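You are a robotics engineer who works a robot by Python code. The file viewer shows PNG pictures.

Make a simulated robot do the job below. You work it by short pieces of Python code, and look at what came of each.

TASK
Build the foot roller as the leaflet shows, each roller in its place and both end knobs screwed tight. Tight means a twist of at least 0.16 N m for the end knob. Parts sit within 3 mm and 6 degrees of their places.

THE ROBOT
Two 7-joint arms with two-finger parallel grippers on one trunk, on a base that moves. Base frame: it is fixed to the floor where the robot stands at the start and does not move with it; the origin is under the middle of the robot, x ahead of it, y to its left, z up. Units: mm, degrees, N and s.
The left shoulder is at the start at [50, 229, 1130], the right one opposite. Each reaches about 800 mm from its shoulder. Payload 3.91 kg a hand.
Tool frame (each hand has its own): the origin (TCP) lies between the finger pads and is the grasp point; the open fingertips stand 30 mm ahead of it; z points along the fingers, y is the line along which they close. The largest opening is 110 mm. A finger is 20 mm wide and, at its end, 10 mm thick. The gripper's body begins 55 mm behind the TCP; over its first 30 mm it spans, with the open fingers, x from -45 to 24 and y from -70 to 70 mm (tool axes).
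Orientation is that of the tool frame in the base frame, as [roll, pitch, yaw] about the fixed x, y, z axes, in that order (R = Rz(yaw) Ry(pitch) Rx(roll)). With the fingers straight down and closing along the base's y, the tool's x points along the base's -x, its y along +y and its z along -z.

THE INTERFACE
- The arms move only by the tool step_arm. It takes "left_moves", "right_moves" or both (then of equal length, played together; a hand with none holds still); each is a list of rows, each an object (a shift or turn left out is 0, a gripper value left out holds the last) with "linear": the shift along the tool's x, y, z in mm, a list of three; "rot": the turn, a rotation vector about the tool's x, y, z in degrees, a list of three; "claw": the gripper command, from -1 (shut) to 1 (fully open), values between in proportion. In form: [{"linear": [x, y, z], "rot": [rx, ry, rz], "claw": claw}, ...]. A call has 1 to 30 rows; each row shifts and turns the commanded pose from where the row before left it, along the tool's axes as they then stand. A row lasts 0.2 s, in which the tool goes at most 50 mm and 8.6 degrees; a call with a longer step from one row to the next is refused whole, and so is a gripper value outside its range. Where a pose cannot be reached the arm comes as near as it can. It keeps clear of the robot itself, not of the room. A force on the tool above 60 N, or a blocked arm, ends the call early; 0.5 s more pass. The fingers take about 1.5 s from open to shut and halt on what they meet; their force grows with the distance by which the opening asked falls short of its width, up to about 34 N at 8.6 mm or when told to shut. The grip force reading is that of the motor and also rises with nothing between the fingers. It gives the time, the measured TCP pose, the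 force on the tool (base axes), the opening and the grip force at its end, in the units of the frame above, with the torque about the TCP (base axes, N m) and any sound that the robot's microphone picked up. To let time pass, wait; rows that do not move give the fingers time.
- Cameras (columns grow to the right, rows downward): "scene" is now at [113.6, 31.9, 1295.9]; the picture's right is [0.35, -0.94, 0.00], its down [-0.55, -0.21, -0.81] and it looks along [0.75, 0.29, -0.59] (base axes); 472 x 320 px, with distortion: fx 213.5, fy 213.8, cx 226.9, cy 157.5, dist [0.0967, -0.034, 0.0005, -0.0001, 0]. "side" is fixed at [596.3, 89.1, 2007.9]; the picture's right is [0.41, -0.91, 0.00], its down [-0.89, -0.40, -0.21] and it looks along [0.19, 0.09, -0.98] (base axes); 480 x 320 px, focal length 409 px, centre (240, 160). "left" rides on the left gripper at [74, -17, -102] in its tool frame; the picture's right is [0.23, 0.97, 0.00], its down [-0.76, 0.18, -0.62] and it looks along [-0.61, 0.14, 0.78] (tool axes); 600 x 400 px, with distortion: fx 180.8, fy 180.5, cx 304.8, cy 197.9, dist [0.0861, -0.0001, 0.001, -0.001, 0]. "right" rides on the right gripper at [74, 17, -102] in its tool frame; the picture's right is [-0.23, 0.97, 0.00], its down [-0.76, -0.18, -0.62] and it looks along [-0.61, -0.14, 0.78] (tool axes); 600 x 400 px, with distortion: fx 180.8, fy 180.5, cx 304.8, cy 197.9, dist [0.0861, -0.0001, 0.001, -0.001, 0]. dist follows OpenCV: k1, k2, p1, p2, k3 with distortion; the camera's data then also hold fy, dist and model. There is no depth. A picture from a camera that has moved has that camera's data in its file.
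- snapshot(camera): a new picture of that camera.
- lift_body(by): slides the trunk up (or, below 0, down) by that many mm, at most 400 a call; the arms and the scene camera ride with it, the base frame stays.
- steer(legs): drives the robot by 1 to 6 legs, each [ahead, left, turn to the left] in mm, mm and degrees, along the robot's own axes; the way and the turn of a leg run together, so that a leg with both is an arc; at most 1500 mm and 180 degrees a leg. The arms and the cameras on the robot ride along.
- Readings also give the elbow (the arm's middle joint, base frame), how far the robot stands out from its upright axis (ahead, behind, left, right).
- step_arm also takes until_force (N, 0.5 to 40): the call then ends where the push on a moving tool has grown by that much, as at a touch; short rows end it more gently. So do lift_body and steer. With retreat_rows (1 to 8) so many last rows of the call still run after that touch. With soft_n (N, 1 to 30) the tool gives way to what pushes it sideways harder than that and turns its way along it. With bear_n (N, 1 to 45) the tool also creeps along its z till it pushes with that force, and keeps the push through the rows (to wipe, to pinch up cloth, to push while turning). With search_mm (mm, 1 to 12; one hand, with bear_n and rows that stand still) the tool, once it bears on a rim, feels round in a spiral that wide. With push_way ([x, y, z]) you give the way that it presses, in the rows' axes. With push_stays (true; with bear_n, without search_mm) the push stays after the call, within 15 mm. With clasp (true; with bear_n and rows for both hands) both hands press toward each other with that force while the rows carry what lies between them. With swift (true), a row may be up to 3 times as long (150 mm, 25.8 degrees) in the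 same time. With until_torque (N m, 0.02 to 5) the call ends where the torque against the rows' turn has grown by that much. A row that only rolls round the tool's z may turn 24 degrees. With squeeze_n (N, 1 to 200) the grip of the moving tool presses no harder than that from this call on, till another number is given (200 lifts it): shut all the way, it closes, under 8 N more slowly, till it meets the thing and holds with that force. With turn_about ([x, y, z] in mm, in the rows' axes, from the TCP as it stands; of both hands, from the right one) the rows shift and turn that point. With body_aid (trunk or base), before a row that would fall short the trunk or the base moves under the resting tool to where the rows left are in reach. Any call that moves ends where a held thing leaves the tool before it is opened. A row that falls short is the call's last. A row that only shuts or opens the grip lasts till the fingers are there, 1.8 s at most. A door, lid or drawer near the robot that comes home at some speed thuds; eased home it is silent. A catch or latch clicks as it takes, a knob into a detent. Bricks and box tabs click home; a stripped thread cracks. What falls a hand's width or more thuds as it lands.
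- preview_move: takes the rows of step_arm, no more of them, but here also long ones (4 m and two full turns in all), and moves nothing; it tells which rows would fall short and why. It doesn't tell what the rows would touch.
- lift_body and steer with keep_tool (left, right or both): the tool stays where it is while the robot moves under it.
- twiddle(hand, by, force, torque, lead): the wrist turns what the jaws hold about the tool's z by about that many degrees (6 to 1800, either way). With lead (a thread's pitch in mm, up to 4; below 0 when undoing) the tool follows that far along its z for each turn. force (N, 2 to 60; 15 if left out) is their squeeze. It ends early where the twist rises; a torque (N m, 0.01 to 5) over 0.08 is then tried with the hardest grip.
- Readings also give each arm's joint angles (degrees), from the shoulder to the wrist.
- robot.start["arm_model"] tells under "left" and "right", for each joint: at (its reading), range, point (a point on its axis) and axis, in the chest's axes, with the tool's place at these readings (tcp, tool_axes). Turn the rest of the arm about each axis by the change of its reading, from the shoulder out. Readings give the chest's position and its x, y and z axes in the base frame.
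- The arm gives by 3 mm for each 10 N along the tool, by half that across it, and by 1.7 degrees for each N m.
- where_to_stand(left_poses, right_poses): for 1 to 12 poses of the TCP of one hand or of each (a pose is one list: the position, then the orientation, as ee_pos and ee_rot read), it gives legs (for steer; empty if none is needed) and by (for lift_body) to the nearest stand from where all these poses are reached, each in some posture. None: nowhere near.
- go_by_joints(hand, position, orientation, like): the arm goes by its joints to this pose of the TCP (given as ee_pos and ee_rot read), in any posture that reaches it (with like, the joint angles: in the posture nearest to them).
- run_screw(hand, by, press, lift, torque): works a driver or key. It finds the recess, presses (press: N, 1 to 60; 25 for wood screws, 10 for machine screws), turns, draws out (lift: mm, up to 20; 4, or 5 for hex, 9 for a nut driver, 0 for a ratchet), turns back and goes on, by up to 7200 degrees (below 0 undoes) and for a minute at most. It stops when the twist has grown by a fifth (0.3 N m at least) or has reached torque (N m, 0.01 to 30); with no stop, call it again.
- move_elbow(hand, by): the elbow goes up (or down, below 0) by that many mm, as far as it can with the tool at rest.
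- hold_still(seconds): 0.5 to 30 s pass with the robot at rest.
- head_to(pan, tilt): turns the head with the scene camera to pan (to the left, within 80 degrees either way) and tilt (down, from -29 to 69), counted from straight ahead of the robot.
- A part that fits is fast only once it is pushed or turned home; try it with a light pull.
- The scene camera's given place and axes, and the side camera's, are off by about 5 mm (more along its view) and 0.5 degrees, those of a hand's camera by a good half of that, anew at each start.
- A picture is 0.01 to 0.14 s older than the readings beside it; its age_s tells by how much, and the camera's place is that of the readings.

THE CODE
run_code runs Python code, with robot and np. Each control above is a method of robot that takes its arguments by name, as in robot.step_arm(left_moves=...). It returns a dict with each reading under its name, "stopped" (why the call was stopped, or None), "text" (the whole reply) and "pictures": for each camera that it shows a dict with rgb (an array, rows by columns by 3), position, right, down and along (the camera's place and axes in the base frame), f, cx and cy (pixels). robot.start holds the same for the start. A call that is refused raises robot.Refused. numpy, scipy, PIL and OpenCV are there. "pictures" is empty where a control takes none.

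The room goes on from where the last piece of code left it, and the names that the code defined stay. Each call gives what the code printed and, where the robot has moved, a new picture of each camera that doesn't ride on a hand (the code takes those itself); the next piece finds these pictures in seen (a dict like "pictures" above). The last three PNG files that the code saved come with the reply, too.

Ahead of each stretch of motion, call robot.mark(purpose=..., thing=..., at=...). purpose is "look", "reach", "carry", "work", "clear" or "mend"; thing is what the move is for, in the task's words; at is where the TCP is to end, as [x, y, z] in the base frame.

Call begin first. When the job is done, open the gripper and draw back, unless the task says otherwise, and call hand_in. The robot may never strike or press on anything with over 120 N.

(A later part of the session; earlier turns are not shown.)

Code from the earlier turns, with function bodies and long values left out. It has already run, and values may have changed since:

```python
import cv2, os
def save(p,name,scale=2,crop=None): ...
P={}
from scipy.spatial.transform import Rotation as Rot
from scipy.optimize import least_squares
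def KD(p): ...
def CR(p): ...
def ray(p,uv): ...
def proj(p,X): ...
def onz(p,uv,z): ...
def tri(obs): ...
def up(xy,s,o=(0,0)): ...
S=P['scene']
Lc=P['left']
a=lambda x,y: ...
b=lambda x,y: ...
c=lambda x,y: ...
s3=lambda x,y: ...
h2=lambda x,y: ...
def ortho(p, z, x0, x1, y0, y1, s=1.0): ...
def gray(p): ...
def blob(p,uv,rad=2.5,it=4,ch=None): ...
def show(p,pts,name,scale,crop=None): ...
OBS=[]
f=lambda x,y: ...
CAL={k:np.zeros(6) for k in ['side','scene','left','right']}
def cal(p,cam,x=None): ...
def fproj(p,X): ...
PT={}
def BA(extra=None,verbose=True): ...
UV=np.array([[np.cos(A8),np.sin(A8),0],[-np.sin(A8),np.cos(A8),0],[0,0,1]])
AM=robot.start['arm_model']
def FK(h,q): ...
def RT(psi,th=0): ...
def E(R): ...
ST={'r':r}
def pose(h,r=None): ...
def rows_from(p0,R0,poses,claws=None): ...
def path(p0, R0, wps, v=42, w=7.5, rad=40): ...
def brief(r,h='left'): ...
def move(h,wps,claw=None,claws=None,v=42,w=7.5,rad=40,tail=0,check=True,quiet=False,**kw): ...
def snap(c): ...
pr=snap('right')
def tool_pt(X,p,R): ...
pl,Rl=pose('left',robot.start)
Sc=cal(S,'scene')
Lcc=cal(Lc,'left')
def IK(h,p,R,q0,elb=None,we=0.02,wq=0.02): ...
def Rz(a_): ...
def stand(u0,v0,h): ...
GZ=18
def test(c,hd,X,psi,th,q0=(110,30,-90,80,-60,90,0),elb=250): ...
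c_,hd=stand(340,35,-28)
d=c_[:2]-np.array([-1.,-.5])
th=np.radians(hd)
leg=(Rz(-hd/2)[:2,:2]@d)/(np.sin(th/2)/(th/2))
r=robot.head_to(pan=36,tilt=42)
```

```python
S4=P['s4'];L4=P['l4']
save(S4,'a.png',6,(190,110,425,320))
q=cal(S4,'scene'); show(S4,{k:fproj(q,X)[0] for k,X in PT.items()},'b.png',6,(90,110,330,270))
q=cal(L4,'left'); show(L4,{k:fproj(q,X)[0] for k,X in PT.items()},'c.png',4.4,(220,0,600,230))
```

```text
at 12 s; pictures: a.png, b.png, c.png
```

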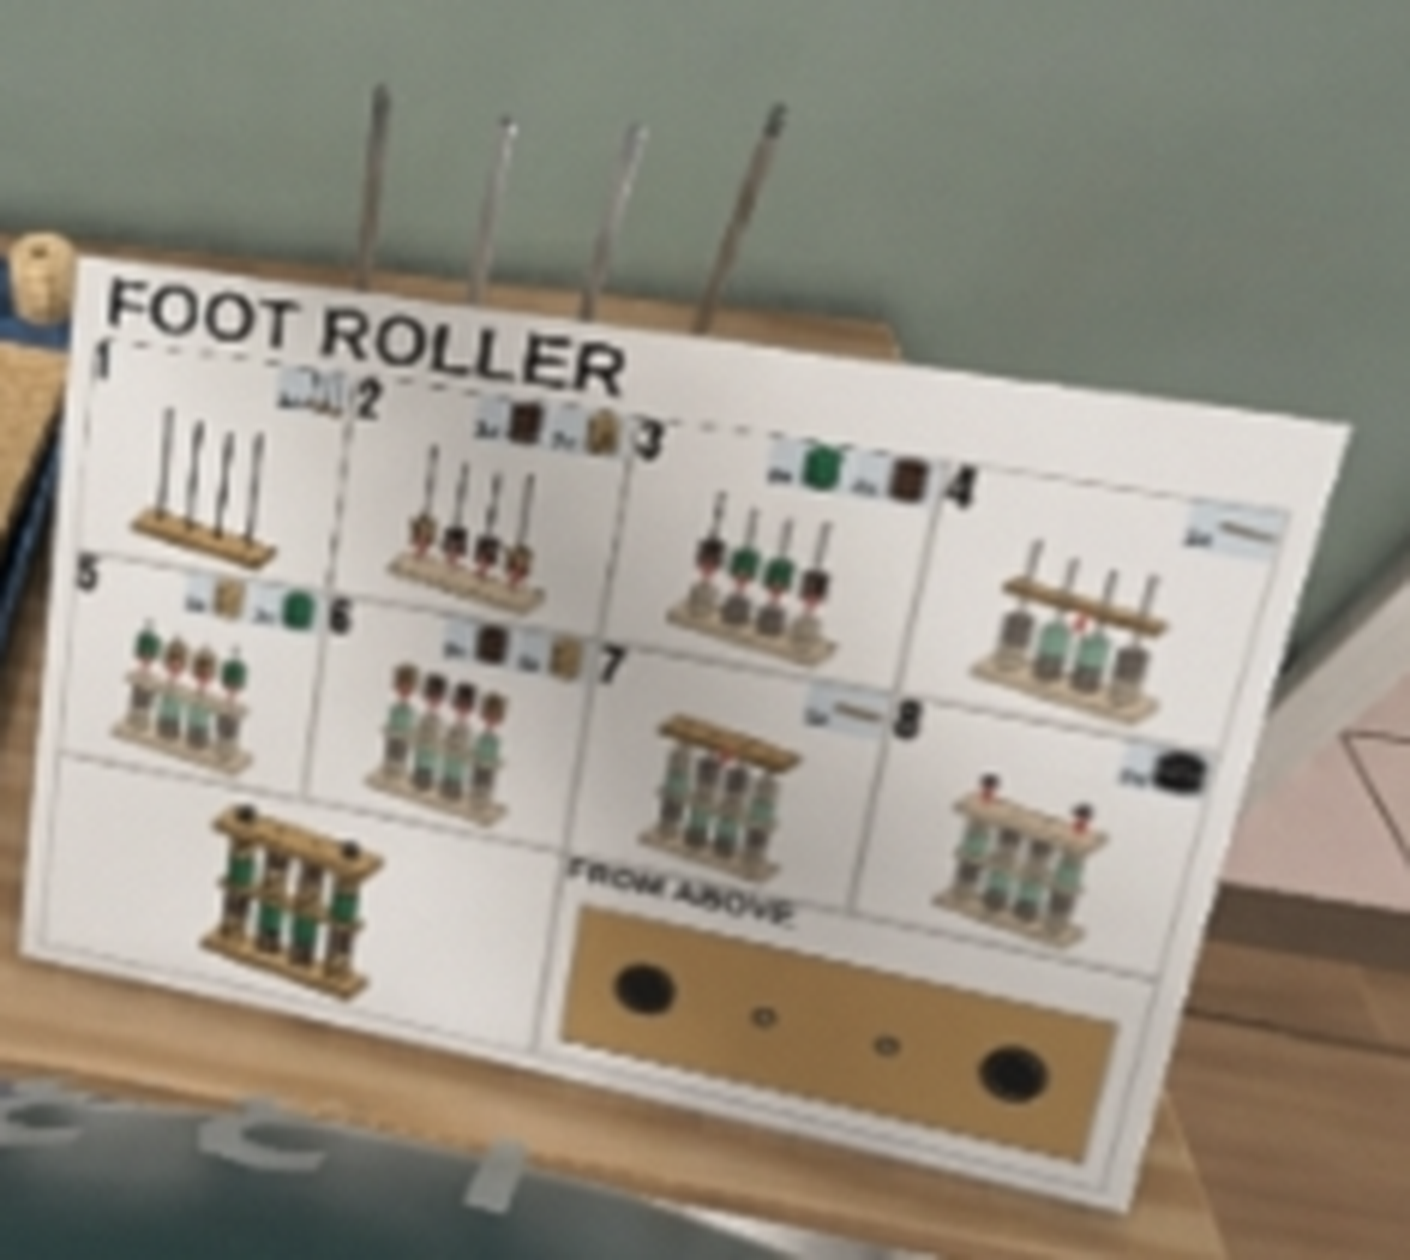

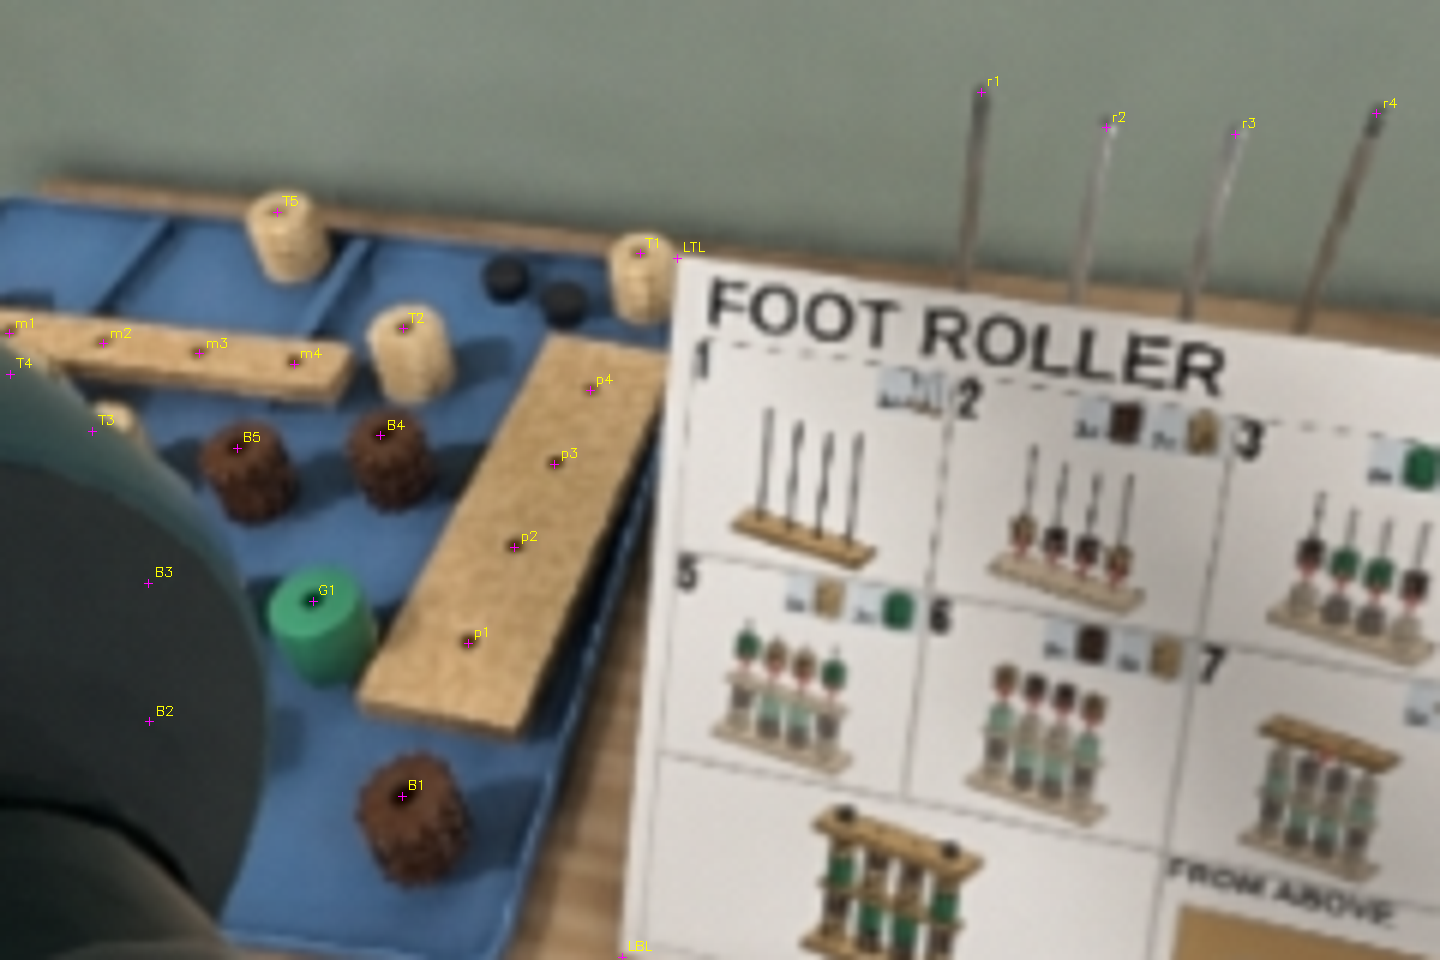

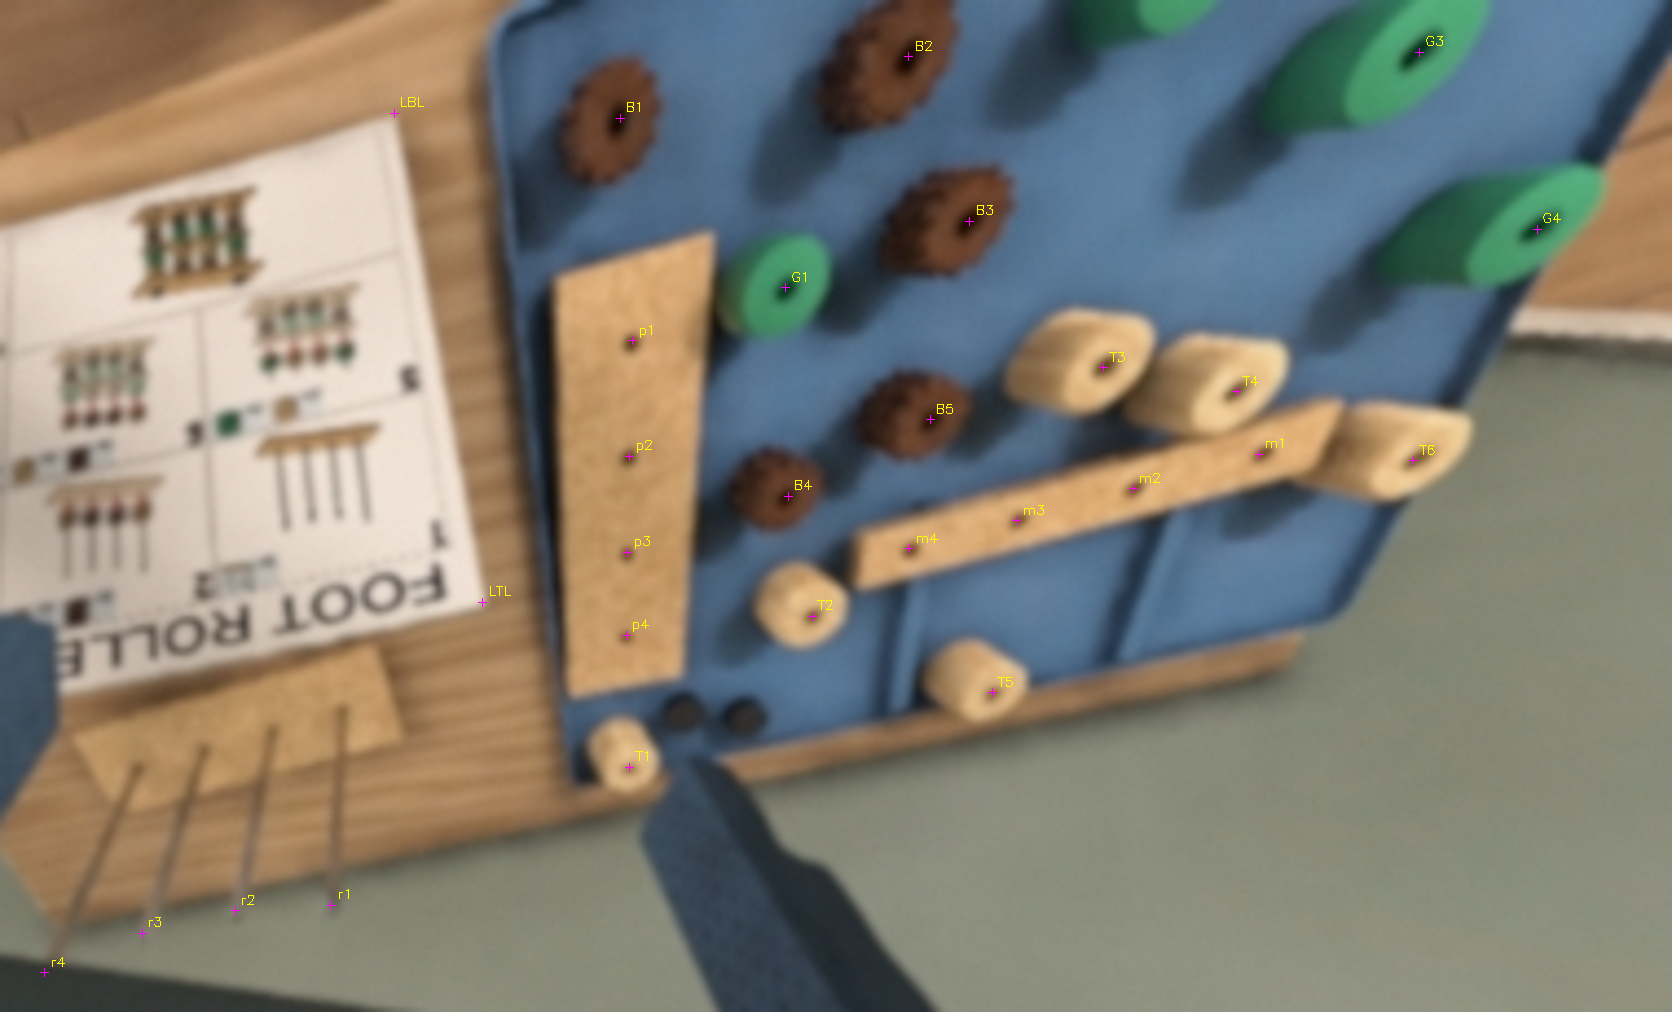

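```python
def addview(p,cam,names,sig=0.35,rad=2.5):
    q=cal(p,cam)
    for k in names:
        g=fproj(q,PT[k])[0]; uv=blob(p,g,rad)
        if np.linalg.norm(uv-g)<2: OBS.append((p,cam,k,uv,sig))
        else: print('skip',k,uv-g)
addview(S4,'scene',['T5','T1','T2','m2','m3','m4','p1','p2','p3','p4','G1','B1','B4','B5'],rad=2)
addview(L4,'left',['B1','B2','B3','B4','B5','G1','G3','G4','T1','T2','T3','T4','T5','T6','m1','m2','m3','m4','p1','p2','p3','p4'],rad=2.8)
f=lambda x,y:up((x,y),6,(190,110))
for k,v in {'r1':(381,92),'r2':(508,123),'r3':(637,130),'r4':(778,110),'LTL':(77,257),'LTR':(1351,426),'LBL':(20,955)}.items(): OBS.append((S4,'scene',k,np.array(f(*v)),0.5))
BA()
for n in ['r1','r2','r3','r4','T1','B4','LTL','LTR']: print(n,PT[n],UV@PT[n])
def chest(r=None):
    r=r or ST['r']; return np.array(r['chest position']),np.array(r['chest axes']).T
def W(u,v,z): return UV.T@np.array([u,v,z],float)
def FKw(q,h='left'):
    c0,Cx=chest(); a_,b_,pts=FK(h,q); return Cx@a_+c0,Cx@b_,pts@Cx.T+c0
def IKw(p,R,q0,elb=None,**k):
    c0,Cx=chest(); return IK('left',Cx.T@(p-c0),Cx.T@R,np.array(q0,float),None if elb is None else elb-c0[2],**k)
qn=np.array(ST['r']['left_joint angles']); print(FKw(qn)[0],pose('left')[0])
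tg=W(730,90,1120)
q1,e,pts=IKw(tg,RT(5,26),(100,60,-130,100,-110,40,70),1380); print(q1,e,UV@FKw(q1)[2][3])
for s in np.linspace(0,1,11):
    a_,b_,pts=FKw(qn+(q1-qn)*s); print(round(s,1),UV@a_,'elb',UV@pts[3],'wr',UV@pts[5])
```

```text
('side', [], 0.1) [0.0, -0.0, -0.0, 0.0, -0.0, 0.0]
('scene', [], 0.14) [-0.02, 0.01, 0.01, -0.02, -0.01, -0.0]
('right', [], 0.17) [-0.01, 0.02, 0.01, -0.01, 0.01, -0.0]
('left', [], 0.2) [0.01, 0.05, 0.02, -0.03, 0.01, -0.01]
('scene', [], 0.11) [0.04, 0.02, -0.02, -0.01, 0.01, 0.0]
('scene', [], 0.19) [0.02, -0.03, -0.07, 0.03, 0.01, -0.0]
('scene', [], 0.13) [-0.02, 0.02, 0.07, -0.01, -0.0, -0.0]
('left', [], 0.14) [-0.01, -0.03, 0.01, 0.02, -0.02, 0.02]
side [-1.2, 0.17, 0.24, -0.03, -0.31, -0.09]
scene [2.87, 3.09, -4.47, -0.28, 0.23, -0.22]
left [0.07, 1.03, 2.44, -0.09, -0.12, 0.17]
right [-0.6, 0.83, 1.03, -0.15, 0.19, -0.05]
r1 [ 812.9  -38.8 1110.6] [ 799.6 -151.5 1110.6]
r2 [ 823.6  -96.9 1095.8] [ 802.1 -210.6 1095.8]
r3 [ 833.3 -154.  1096.8] [ 803.8 -268.5 1096.8]
r4 [ 843.1 -210.1 1111.8] [ 805.6 -325.4 1111.8]
T1 [873.5 173.9 911.2] [889.2  50.7 911.2]
B4 [694.4 249.7 911.2] [722.3 150.6 911.2]
LTL [ 651.4   48.  1122.9] [ 651.8  -43.2 1122.9]
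LTR [ 689.6 -371.9 1122.4] [ 631.1 -464.2 1122.4]
[ 604.1   10.4 1338.3] [ 603.3   10.2 1337.5]
[  68.6  100.9  -69.5  126.3 -108.2   71.4   54.9] 0.020276774765096654 [ 454.   324.7 1304.4]
0.0 [ 599.6  -73.7 1338.3] elb [ 499.3  207.1 1488.4] wr [ 599.8  -73.5 1528.3]
0.1 [ 630.4  -35.7 1329.2] elb [ 480.4  231.5 1480.2] wr [ 613.4  -35.4 1518.4]
0.2 [ 655.2    3.5 1316.9] elb [ 463.7  254.1 1467.3] wr [ 624.3    2.6 1504.3]
0.3 [ 674.3   40.5 1300.1] elb [ 449.9  274.1 1450.3] wr [ 632.7   38.  1485.5]
0.4 [ 688.7   72.5 1278.7] elb [ 439.5  291.3 1430.4] wr [ 638.8   68.4 1462. ]
0.5 [ 699.6   97.2 1253.4] elb [ 432.8  305.2 1408.3] wr [ 643.3   92.1 1434.7]
0.6 [ 708.   113.2 1225.4] elb [ 430.   315.7 1385.2] wr [ 646.4  107.9 1405. ]
0.7 [ 715.   119.8 1196.4] elb [ 431.   322.7 1362.3] wr [ 648.4  115.4 1374.3]
0.8 [ 720.9  117.4 1168.2] elb [ 435.7  326.3 1340.5] wr [ 649.3  114.9 1344.2]
0.9 [ 725.9  107.  1142.4] elb [ 443.5  326.9 1320.9] wr [ 648.9  107.3 1316. ]
1.0 [ 729.9   90.  1120. ] elb [ 454.   324.7 1304.4] wr [ 646.8   94.3 1290.8]
at 12 s; pictures: none, as the robot has not moved
```

```python
TH=26; GZ=16
def grip_pose(X,psi,th,depth=12):
    # X: centre of the roller's top face; the grip point lies depth under it
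    R=RT(psi,th); return np.array(X,float)-[0,0,depth]-R[:,2]*GZ,R
pB,RB=grip_pose(PT['B4'],-5,TH)
tg=pB+[0,0,120]
for el in (1300,1340,1380):
    q1,e,pts=IKw(tg,RB,(100,80,-130,110,-110,40,50),el,we=0.3); print(q1,e,UV@FKw(q1)[2][3])
q1,e,pts=IKw(tg,RB,(100,80,-130,110,-110,40,50),1320,we=0.3); print(q1)
for s in np.linspace(0,1,11):
    a_,b_,pts=FKw(qn+(q1-qn)*s); print(round(s,1),UV@a_,'elb',UV@pts[3],'wr',UV@pts[5])
```

```text
[  77.4  110.   -96.8  121.7 -111.7   49.5   35.1] 0.005156770644058739 [ 404.7  339.7 1299.9]
[  53.1  110.3  -79.   121.7 -110.2   41.5   39.4] 0.014859672628774722 [ 419.2  331.4 1339.8]
[  30.1  113.3  -62.9  121.7 -109.5   32.7   44.6] 0.02848038756296593 [ 437.3  315.2 1379.7]
[  65.3  109.8  -87.9  121.7 -110.9   45.5   37.1]
0.0 [ 599.6  -73.7 1338.3] elb [ 499.3  207.1 1488.4] wr [ 599.8  -73.5 1528.3]
0.1 [ 638.8  -38.9 1323.5] elb [ 480.6  228.3 1483.2] wr [ 620.7  -36.1 1512.6]
0.2 [ 671.8    1.8 1306.4] elb [ 463.2  248.6 1473.9] wr [ 637.7    4.5 1493.3]
0.3 [ 697.3   44.4 1285.2] elb [ 447.7  267.4 1460.8] wr [ 650.1   45.3 1469.2]
0.4 [ 715.4   84.9 1258.9] elb [ 434.3  284.5 1444.6] wr [ 658.    83.7 1440. ]
0.5 [ 726.8  120.  1227.3] elb [ 423.4  299.4 1425.9] wr [ 661.7  117.2 1405.8]
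0.6 [ 732.4  147.  1191.2] elb [ 415.3  311.9 1405.2] wr [ 661.8  143.9 1367.6]
0.7 [ 733.4  163.9 1152. ] elb [ 410.1  321.8 1383.5] wr [ 658.7  162.5 1326.7]
0.8 [ 730.6  170.1 1111.4] elb [ 407.8  329.2 1361.6] wr [ 652.9  172.8 1284.7]
0.9 [ 724.6  165.8 1071.3] elb [ 408.4  334.  1340.1] wr [ 644.7  175.2 1243.4]
1.0 [ 715.5  152.1 1033.5] elb [ 411.5  336.4 1319.8] wr [ 634.3  170.8 1204.3]
at 12 s; pictures: none, as the robot has not moved
```

```python
q1,e,pts=IKw(tg,RB,(95,110,-112,122,-113,55,33),1268,we=0.3); print(q1,e)
print(min(FKw(qn+(q1-qn)*s)[0][2] for s in np.linspace(0,1,21)),[ (UV@FKw(qn+(q1-qn)*s)[0]).round().tolist() for s in np.linspace(0,1,6)])
robot.mark(purpose='reach',thing='brown roller',at=pB.tolist())
r=robot.go_by_joints(hand='left',position=tg.tolist(),orientation=E(RB),like=q1.tolist()); ST['r']=r; brief(r); print(tg,E(RB))
L5=snap('left'); S5=snap('scene')
q=cal(L5,'left'); show(L5,{k:fproj(q,X)[0] for k,X in PT.items()},'a.png',2.6,(0,0,600,280)); save(S5,'b.png',3); save(snap('side'),'c.png',3)
```

```text
[  95.1  111.5 -109.6  121.7 -113.2   55.6   31.9] 0.00045731590928060195
1033.5355998952614 [[600.0, -74.0, 1338.0], [669.0, 24.0, 1319.0], [704.0, 125.0, 1275.0], [714.0, 188.0, 1200.0], [717.0, 196.0, 1111.0], [715.0, 152.0, 1034.0]]
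t 16.8 stop None pos [687.8, 248.4, 1032.7] rot [-179.8, -25.8, -5.2] F [0.1, 0.1, -0.3] w 109.9 g 0.0 q [88.3, 110.5, -104.8, 121.6, -112.7, 53.3, 33.2] elb [344.4, 393.6, 1278.5] chest [207.4, -114.8, 1283.3]
[ 687.4  250.3 1033.5] [180.0, -26.0, -4.999999999999995]
at 17 s; pictures: scene, side, a.png, b.png, c.png
```

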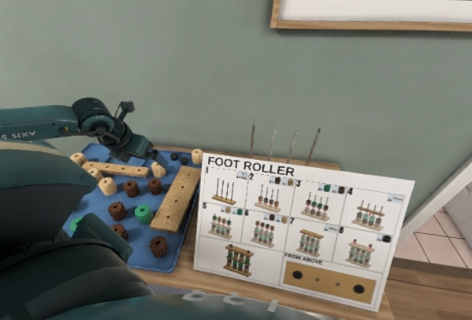

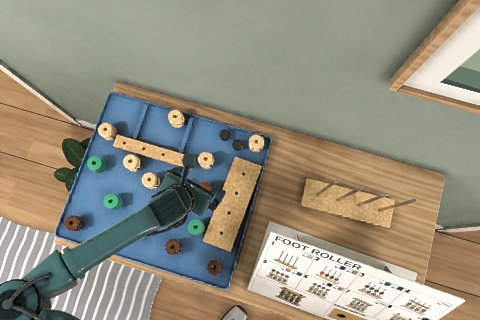

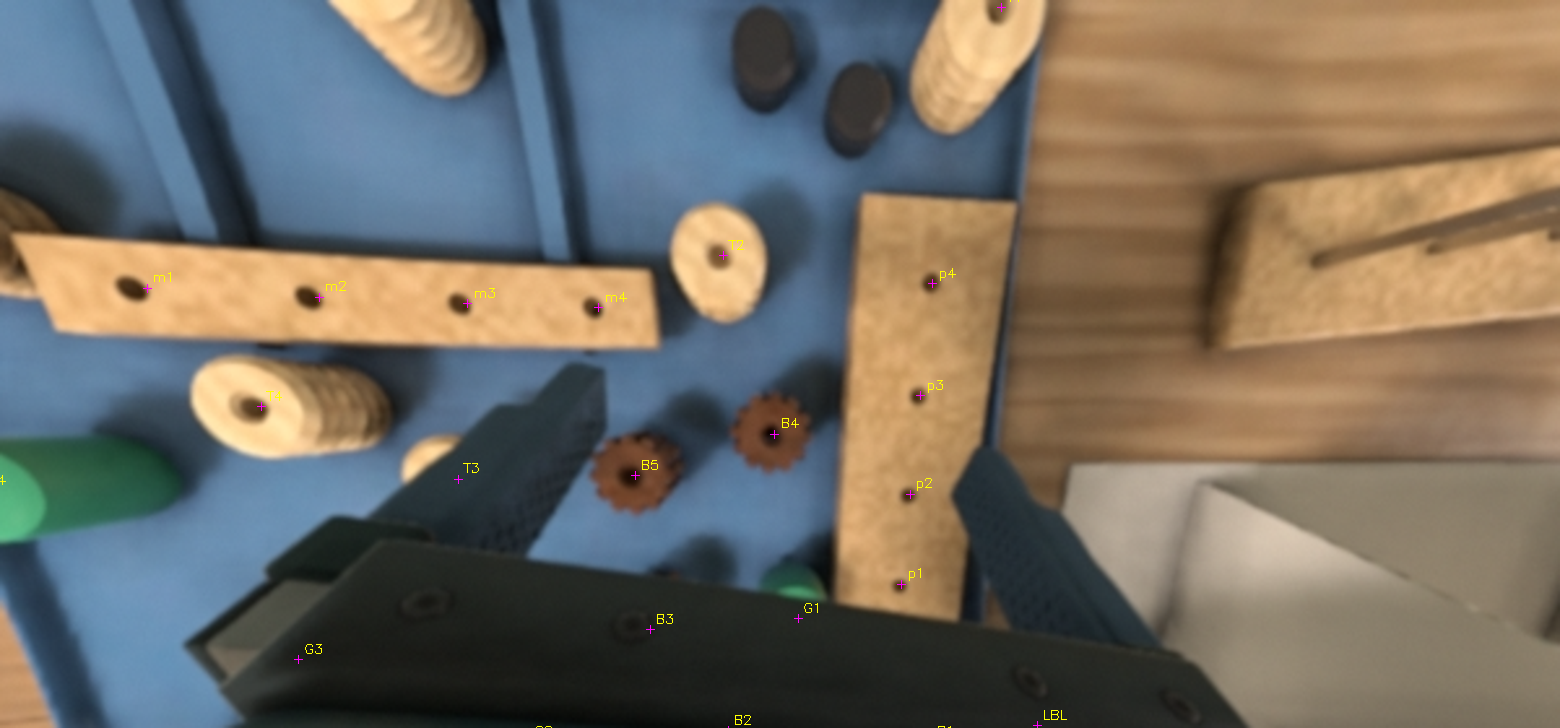

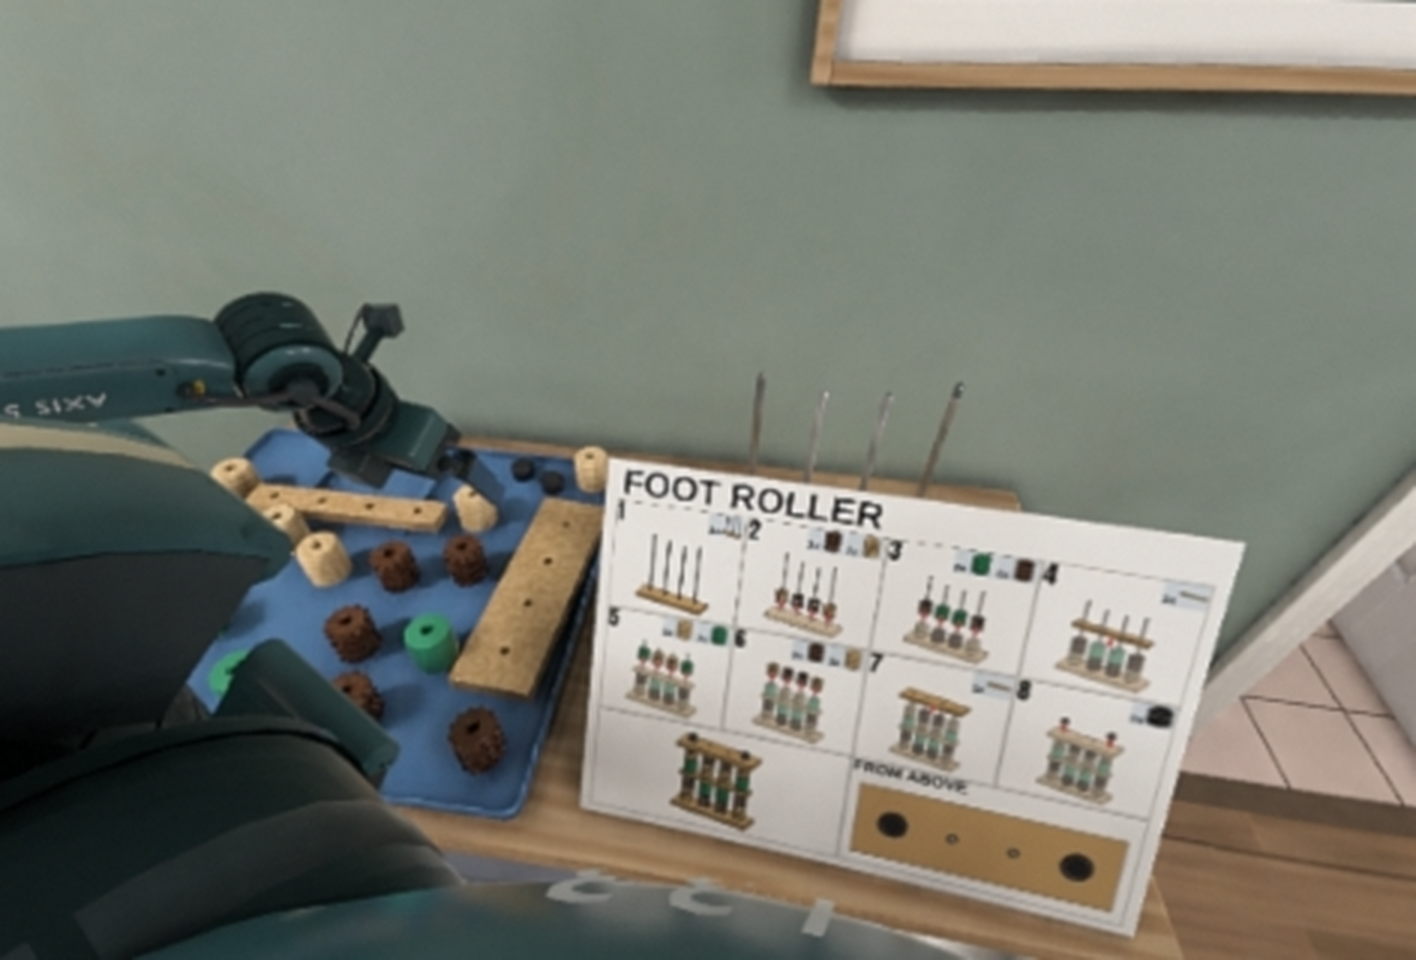

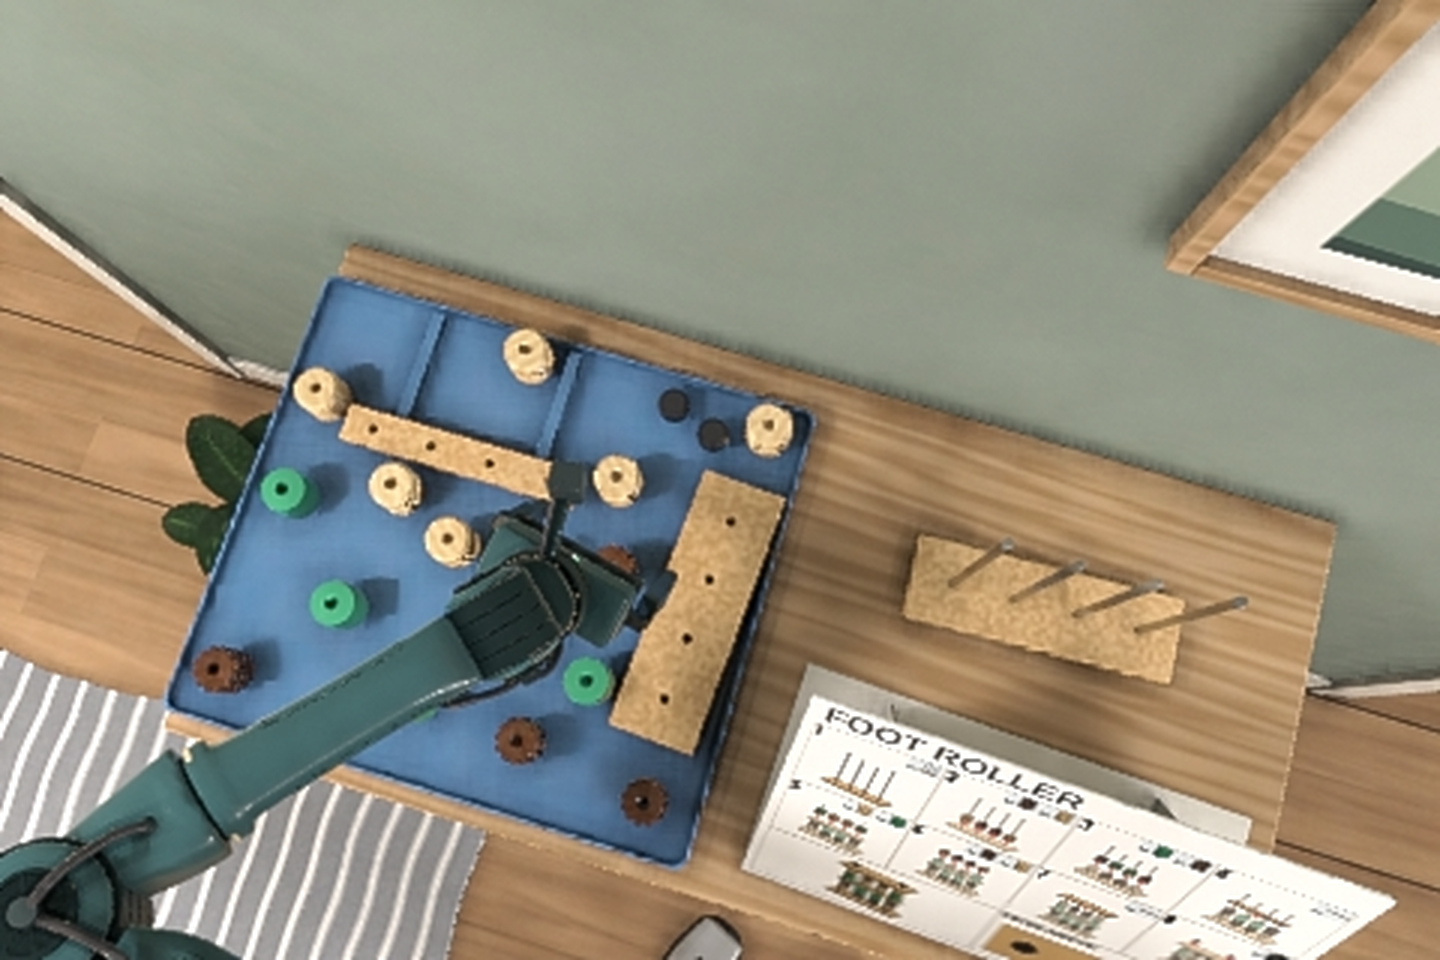

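```python
from scipy.ndimage import map_coordinates
def samp(g,uv): return map_coordinates(g,[uv[:,1],uv[:,0]],order=3,mode='nearest',prefilter=False)
from scipy.ndimage import spline_filter
_G={}
def G(p,mode='gray'):
    k=(id(p['rgb']),mode)
    if k not in _G:
        im=p['rgb'].astype(float)
        g={'gray':lambda:im@[.3,.59,.11],'rb':lambda:im[...,0]-im[...,2],'gb':lambda:im[...,1]-im[...,2],'r':lambda:im[...,0],'g':lambda:im[...,1]}[mode]()
        _G[k]=(spline_filter(g,3),p['rgb'])
    return _G[k][0]
def circ(q,X,r,sign=1,mode='gray',span=2.5,angs=None,it=4,e1=(1,0,0),e2=(0,1,0),fix=False):
    # sign=+1: brighter outside
    g=G(q,mode); X=np.array(X,float); e1=np.array(e1,float); e2=np.array(e2,float)
    an=np.radians(np.arange(0,360,10) if angs is None else np.array(angs,float)); dirs=np.stack([np.cos(an),np.sin(an)],1); D3=dirs[:,:1]*e1+dirs[:,1:]*e2; r0=r
    for _ in range(it):
        rr=np.linspace(max(r-span,0.3),r+span,41)
        I=samp(g,fproj(q,(X+rr[None,:,None]*D3[:,None,:]).reshape(-1,3))).reshape(len(an),-1)
        gr=np.clip(sign*np.diff(I,axis=1),0,None); rm=(rr[1:]+rr[:-1])/2
        w=np.clip(gr-0.6*gr.max(1,keepdims=True),0,None)+1e-9; re=(w*rm).sum(1)/w.sum(1)
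        s=least_squares(lambda x:np.r_[dirs@x[:2]+x[2]-re,(10 if fix else 0)*(x[2]-r0)],[0,0,r],loss='cauchy',f_scale=0.25)
        X=X+s.x[0]*e1+s.x[1]*e2; r=s.x[2]
    return X,r,float(np.median(np.abs(s.fun)))
def addc(p,cam,names,sig=0.25,pr=True):
    q=cal(p,cam)
    for k in names:
        X=onz(q,blob(p,fproj(q,PT[k])[0],max(2,6.5*q['f']/np.linalg.norm(PT[k]-q['position']))),PT[k][2])
        X,r_,e=circ(q,X,4.4)
        if pr: print(k,X-PT[k],round(r_,2),round(e,2))
        if e<0.5: OBS.append((p,cam,k,fproj(q,X)[0],sig))
q=cal(L5,'left'); sv=PT.copy()
for k,px in {'m1':(132,289),'m2':(308,297),'m3':(460,303),'T4':(249,408)}.items(): PT[k]=onz(q,up(px,2.6),PT[k][2])
addc(L5,'left',['m1','m2','m3','m4','T4','T2','B4','B5','p1','p2','p3','p4'])
PT.update(sv)
addc(S5,'scene',['T3','T6','B3','B4','B5','G1','B1','m2','m3','m4','p1','p2','p3','p4'],0.35,False)
import inspect
def BA(extra=None,verbose=True,last=99):
    names=sorted({o[2] for o in OBS}); idx={n:i for i,n in enumerate(names)}
    cams=list(CAL); pics={}
    for o in OBS: pics.setdefault(id(o[0]),(o[0],o[1],[]))[2].append(o)
    pl=list(pics.values()); npc=len(pl)
    x0=[CAL[cm] for cm in cams]
    for n in names:
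        if n in PT: x0.append(PT[n])
        else:
            ob=[(cal(o[0],o[1]),o[3]) for o in OBS if o[2]==n]
            x0.append(tri(ob)[0] if len(ob)>1 else onz(*ob[0],900))
    x0+= [PE.get(id(p_[0]),np.zeros(6)) for p_ in pl]; x0=np.concatenate(x0); n0=24+3*len(names)
    pre=[(np.array([idx[o[2]] for o in ob]),np.array([o[3] for o in ob]),np.array([o[4] for o in ob])[:,None],CR(p)) for p,cm,ob in pl]
    def res(x,det=False):
        r=[]; X=x[24:n0].reshape(-1,3); dd=[]
        for j,(p,cm,ob) in enumerate(pl):
            e=x[n0+6*j:n0+6*j+6]; ii,uv,sg,R=pre[j]; xx=x[6*cams.index(cm):6*cams.index(cm)+6]+e*(cm!='side')
            q=dict(p); q['position']=p['position']+R@xx[:3]; q['right'],q['down'],q['along']=(R@cv2.Rodrigues(np.radians(xx[3:]))[0]).T
            d=fproj(q,X[ii])-uv
            r.append((d/sg).ravel()); r.append(e/np.array([.7,.7,.7,.12,.12,.12]))
            if det: dd.append((cm,[(o[2],round(float(np.hypot(*k)),1)) for o,k in zip(ob,d) if np.hypot(*k)>0.7],round(float(np.sqrt((d**2).mean())),2),e))
        if det: return dd
        for i,cm in enumerate(cams):
            s=np.array([4,4,7,.4,.4,.4]) if cm in('side','scene') else np.array([2.2,2.2,3.5,.25,.25,.25])
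            r.append(x[6*i:6*i+6]/s)
        for grp in (('B','G','T'),('p',),('m',)):
            z=np.array([X[idx[n],2] for n in names if n[0] in grp and len(n)==2]); r.append((z-z.mean())/0.3)
        if extra: r.append(extra({n:X[idx[n]] for n in names}))
        return np.concatenate(r)
    sol=least_squares(res,x0,loss='soft_l1',f_scale=2,x_scale='jac',max_nfev=15)
    for i,cm in enumerate(cams): CAL[cm]=sol.x[6*i:6*i+6]
    for n in names: PT[n]=sol.x[24+3*idx[n]:27+3*idx[n]]
    for j,p_ in enumerate(pl): PE[id(p_[0])]=sol.x[n0+6*j:n0+6*j+6]
    if verbose:
        for d in res(sol.x,True)[-last:]: print(d[:3],np.round(d[3],2).tolist())
        for cm in cams: print(cm,np.round(CAL[cm],2).tolist())
PE={}
BA()
for n in ['r1','r2','r3','r4','T1','B4','B5','T2','m1','m4','p1','p4']: print(n,PT[n],UV@PT[n])
def calp(p,cam): return cal(p,cam,CAL[cam]+PE.get(id(p),0))
q=calp(L5,'left')
print('T2 outer',circ(q,PT['T2'],19,-1,'gray',3)); print('B4 outer',circ(q,PT['B4'],18,-1,'rb',3)); print('T4 outer',circ(q,PT['T4'],19,-1,'gray',3))
save(ortho(q,PT['B4'][2],640,820,200,360,6),'a.png',1)
```

```text
m1 [0.2 0.1 0. ] 4.38 0.06
m2 [-0.2  0.1  0. ] 4.38 0.05
m3 [-0.4  0.4  0. ] 4.27 0.03
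m4 [-0.4  2.8  0. ] 4.19 0.06
T4 [-0.  -1.6  0. ] 4.51 0.11
T2 [-0.9  2.   0. ] 4.84 0.11
B4 [-1.7  1.6  0. ] 4.95 0.12
B5 [-0.8  2.4  0. ] 5.23 0.11
p1 [-1.5  1.1  0. ] 3.87 0.09
p2 [-1.1  1.1  0. ] 4.14 0.07
p3 [-0.5  1.2  0. ] 4.27 0.05
p4 [0.2 1.1 0. ] 4.36 0.05
('side', [], 0.12) [0.0, -0.0, -0.0, 0.0, -0.0, -0.0]
('scene', [], 0.15) [0.07, -0.05, 0.07, -0.01, 0.0, -0.02]
('right', [('T4', 0.7)], 0.24) [0.01, 0.07, 0.04, -0.04, 0.05, -0.01]
('left', [], 0.18) [-0.06, 0.25, -0.05, -0.09, 0.01, -0.05]
('scene', [], 0.12) [0.19, 0.12, -0.11, -0.01, 0.02, -0.0]
('scene', [], 0.19) [0.05, -0.0, -0.28, 0.05, 0.01, -0.01]
('scene', [], 0.13) [0.0, 0.04, 0.18, -0.01, -0.01, -0.01]
('left', [], 0.12) [0.0, -0.08, -0.2, 0.07, 0.0, 0.06]
('left', [], 0.1) [0.09, -0.18, 0.35, -0.04, -0.01, 0.04]
('scene', [], 0.17) [-0.26, -0.05, 0.1, -0.03, -0.01, 0.01]
side [-1.76, 1.28, -0.34, 0.05, -0.35, -0.12]
scene [1.65, 1.87, -5.06, -0.27, 0.21, -0.25]
left [0.32, -0.1, 2.14, -0.25, -0.02, 0.2]
right [0.13, 0.74, 1.02, -0.16, 0.26, -0.03]
r1 [ 812.2  -37.4 1112.5] [ 799.1 -150.1 1112.5]
r2 [ 822.9  -95.4 1097.8] [ 801.6 -209.  1097.8]
r3 [ 832.6 -152.4 1098.7] [ 803.3 -266.8 1098.7]
r4 [ 842.3 -208.4 1113.8] [ 805.1 -323.6 1113.8]
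T1 [873.  175.3 912.7] [888.9  52.  912.7]
B4 [693.6 250.7 912.8] [721.7 151.7 912.8]
B5 [665.8 318.8 912.7] [703.7 223.  912.7]
T2 [770.5 282.2 912.7] [802.2 172.2 912.7]
m1 [720.3 514.1 893.4] [784.9 408.9 893.4]
m4 [744.  342.  893.3] [784.3 235.1 893.3]
p1 [607.2 159.2 883.7] [623.5  73.2 883.7]
p4 [780.6 171.8 883.7] [796.9  61.5 883.7]
T2 outer (array([768. , 281.5, 912.7]), np.float64(21.523056106399203), 0.6041906172575722)
B4 outer (array([695.1, 250.7, 912.8]), np.float64(18.812687623962354), 0.4234918902564466)
T4 outer (array([679.7, 465. , 912.6]), np.float64(20.90628567017185), 0.10244695832615847)
at 17 s; pictures: a.png
```

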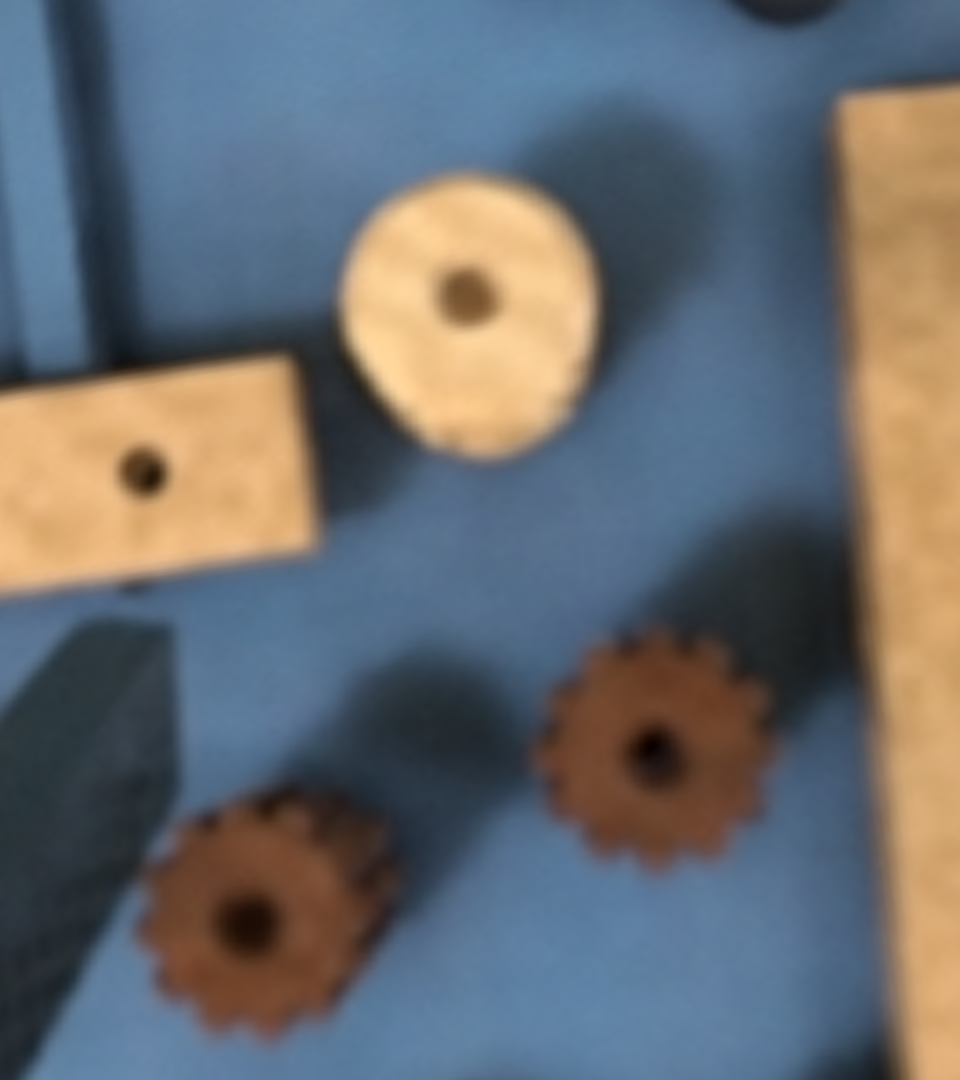

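```python
DEP=9
def cw(w): return 2*w/110-1
LOG=[]
_move=move
def mv(wps,**k):
    p0,R0=pose('left'); r=_move('left',wps,**k); p1,R1=pose('left')
    LOG.append(dict(p0=p0,R0=R0,tp=np.array(wps[-1][0],float),tR=wps[-1][1],p1=p1,R1=R1,q=r['left_joint angles'],c=r['chest position'],stop=r['stopped']))
    return r
def grip(c_,**k):
    r=robot.step_arm(left_moves=[{'claw':c_}],**k); ST['r']=r; brief(r); return r
pB,RB=grip_pose(PT['B4'],-5,TH,DEP)
mv([(pB,RB)],claw=cw(62),v=25)
L6=snap('left')
q=cal(L6,'left'); X,r_,e=circ(q,PT['B4'],4.8); print(X-PT['B4'],r_,e); p,R=pose('left'); print('in tool',tool_pt(X,p,R),'want',tool_pt(PT['B4'],pB,RB))
show(L6,{k:fproj(q,X)[0] for k,X in PT.items()},'a.png',2.6,(0,0,600,280))
```

```text
t 18.4 stop None pos [685.6, 253.0, 920.6] rot [179.6, -26.0, -5.1] F [0.8, 0.8, -0.1] w 62.8 g 0.1 q [81.9, 100.1, -121.5, 111.7, -129.7, 32.7, 49.4] elb [402.0, 385.9, 1274.8] chest [207.0, -115.6, 1281.0]
   err [-1.   1.7  2.4] [-0.36, 0.03, -0.28] rows 6
[ 1.2 -1.   0. ] 6.438839857617004 0.15864265736342986
in tool [ 5.1  2.4 11.2] want [ 3.9 -0.   7.9]
at 18 s; pictures: scene, side, a.png
```

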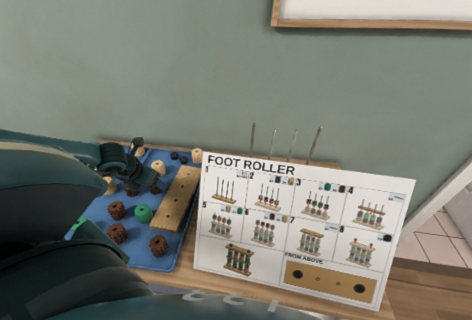

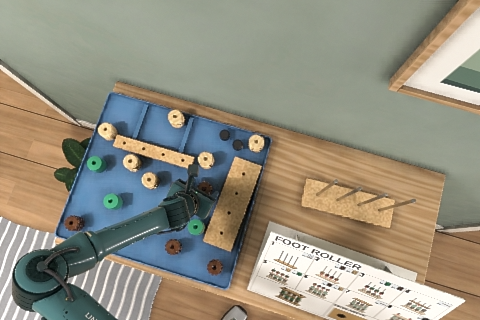

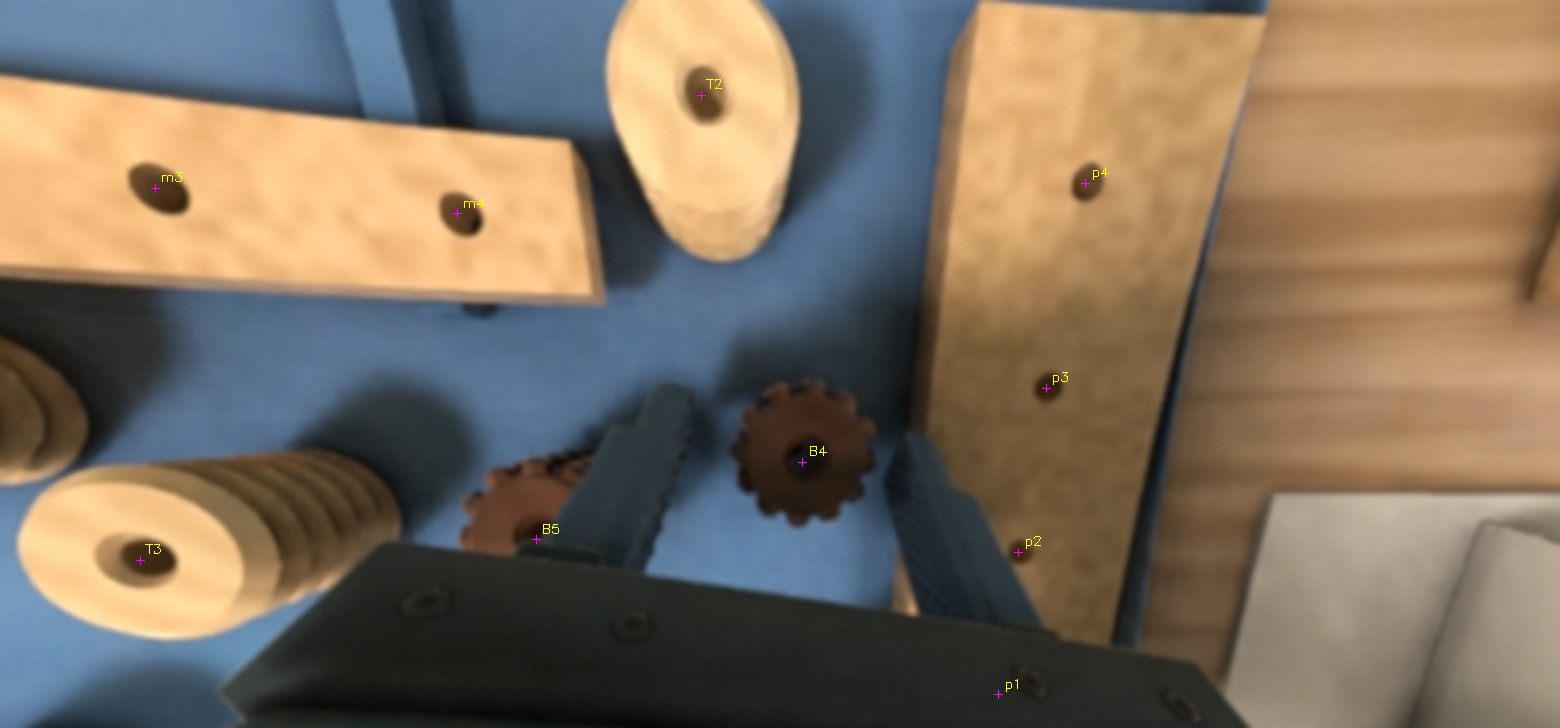

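```python
r=robot.step_arm(left_moves=[{'linear':[1.0,2.2,3.0],'claw':cw(56)},{'claw':-1}]); ST['r']=r; brief(r)
L7=snap('left')
addc(L6,'left',['m3','m4','p3','p4'],0.25)
addc(L7,'left',['m3','m4','p3','p4'],0.25)
q=cal(L7,'left'); p,R=pose('left')
X,r_,e=circ(q,PT['B4'],6.4,mode='r',span=2); print(X-PT['B4'],r_,e,'in tool',tool_pt(X,p,R))
X2,r_,e=circ(q,X,19.5,-1,mode='rb',span=3,angs=np.arange(0,360,3)); print(X2-PT['B4'],r_,e,'in tool',tool_pt(X2,p,R))
im=ortho(q,X[2],X[0]-50,X[0]+50,X[1]-60,X[1]+60,9); save((255*(im/255.)**0.6).astype('u1'),'a.png',1); save(L7,'b.png',2)
```

```text
t 19.5 stop None pos [689.6, 249.5, 918.2] rot [179.7, -26.1, -4.6] F [-0.2, -0.2, 0.8] w 40.2 g 33.8 q [81.9, 99.1, -121.9, 111.5, -130.8, 32.9, 51.4] elb [401.2, 384.6, 1273.1] chest [207.0, -115.7, 1280.9]
m3 [ 0.  -0.7  0. ] 4.71 0.03
m4 [-0.  -0.9  0. ] 4.61 0.03
p3 [ 0.3 -0.8  0. ] 4.62 0.06
p4 [ 0.2 -0.6  0. ] 4.7 0.05
m3 [ 0.5 -0.6  0. ] 4.66 0.02
m4 [ 0.5 -0.2  0. ] 4.58 0.03
p3 [1.1 1.3 0. ] 4.59 0.1
p4 [0.5 1.5 0. ] 4.62 0.04
[ 2.4 -0.4  0. ] 6.390156836416191 0.14681566422855585 in tool [ 3.2 -1.3  7.6]
[3.3 1.2 0. ] 18.54893388313736 0.7702220763083822 in tool [ 3.9 -2.9  7.9]
at 20 s; pictures: scene, side, a.png, b.png
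```

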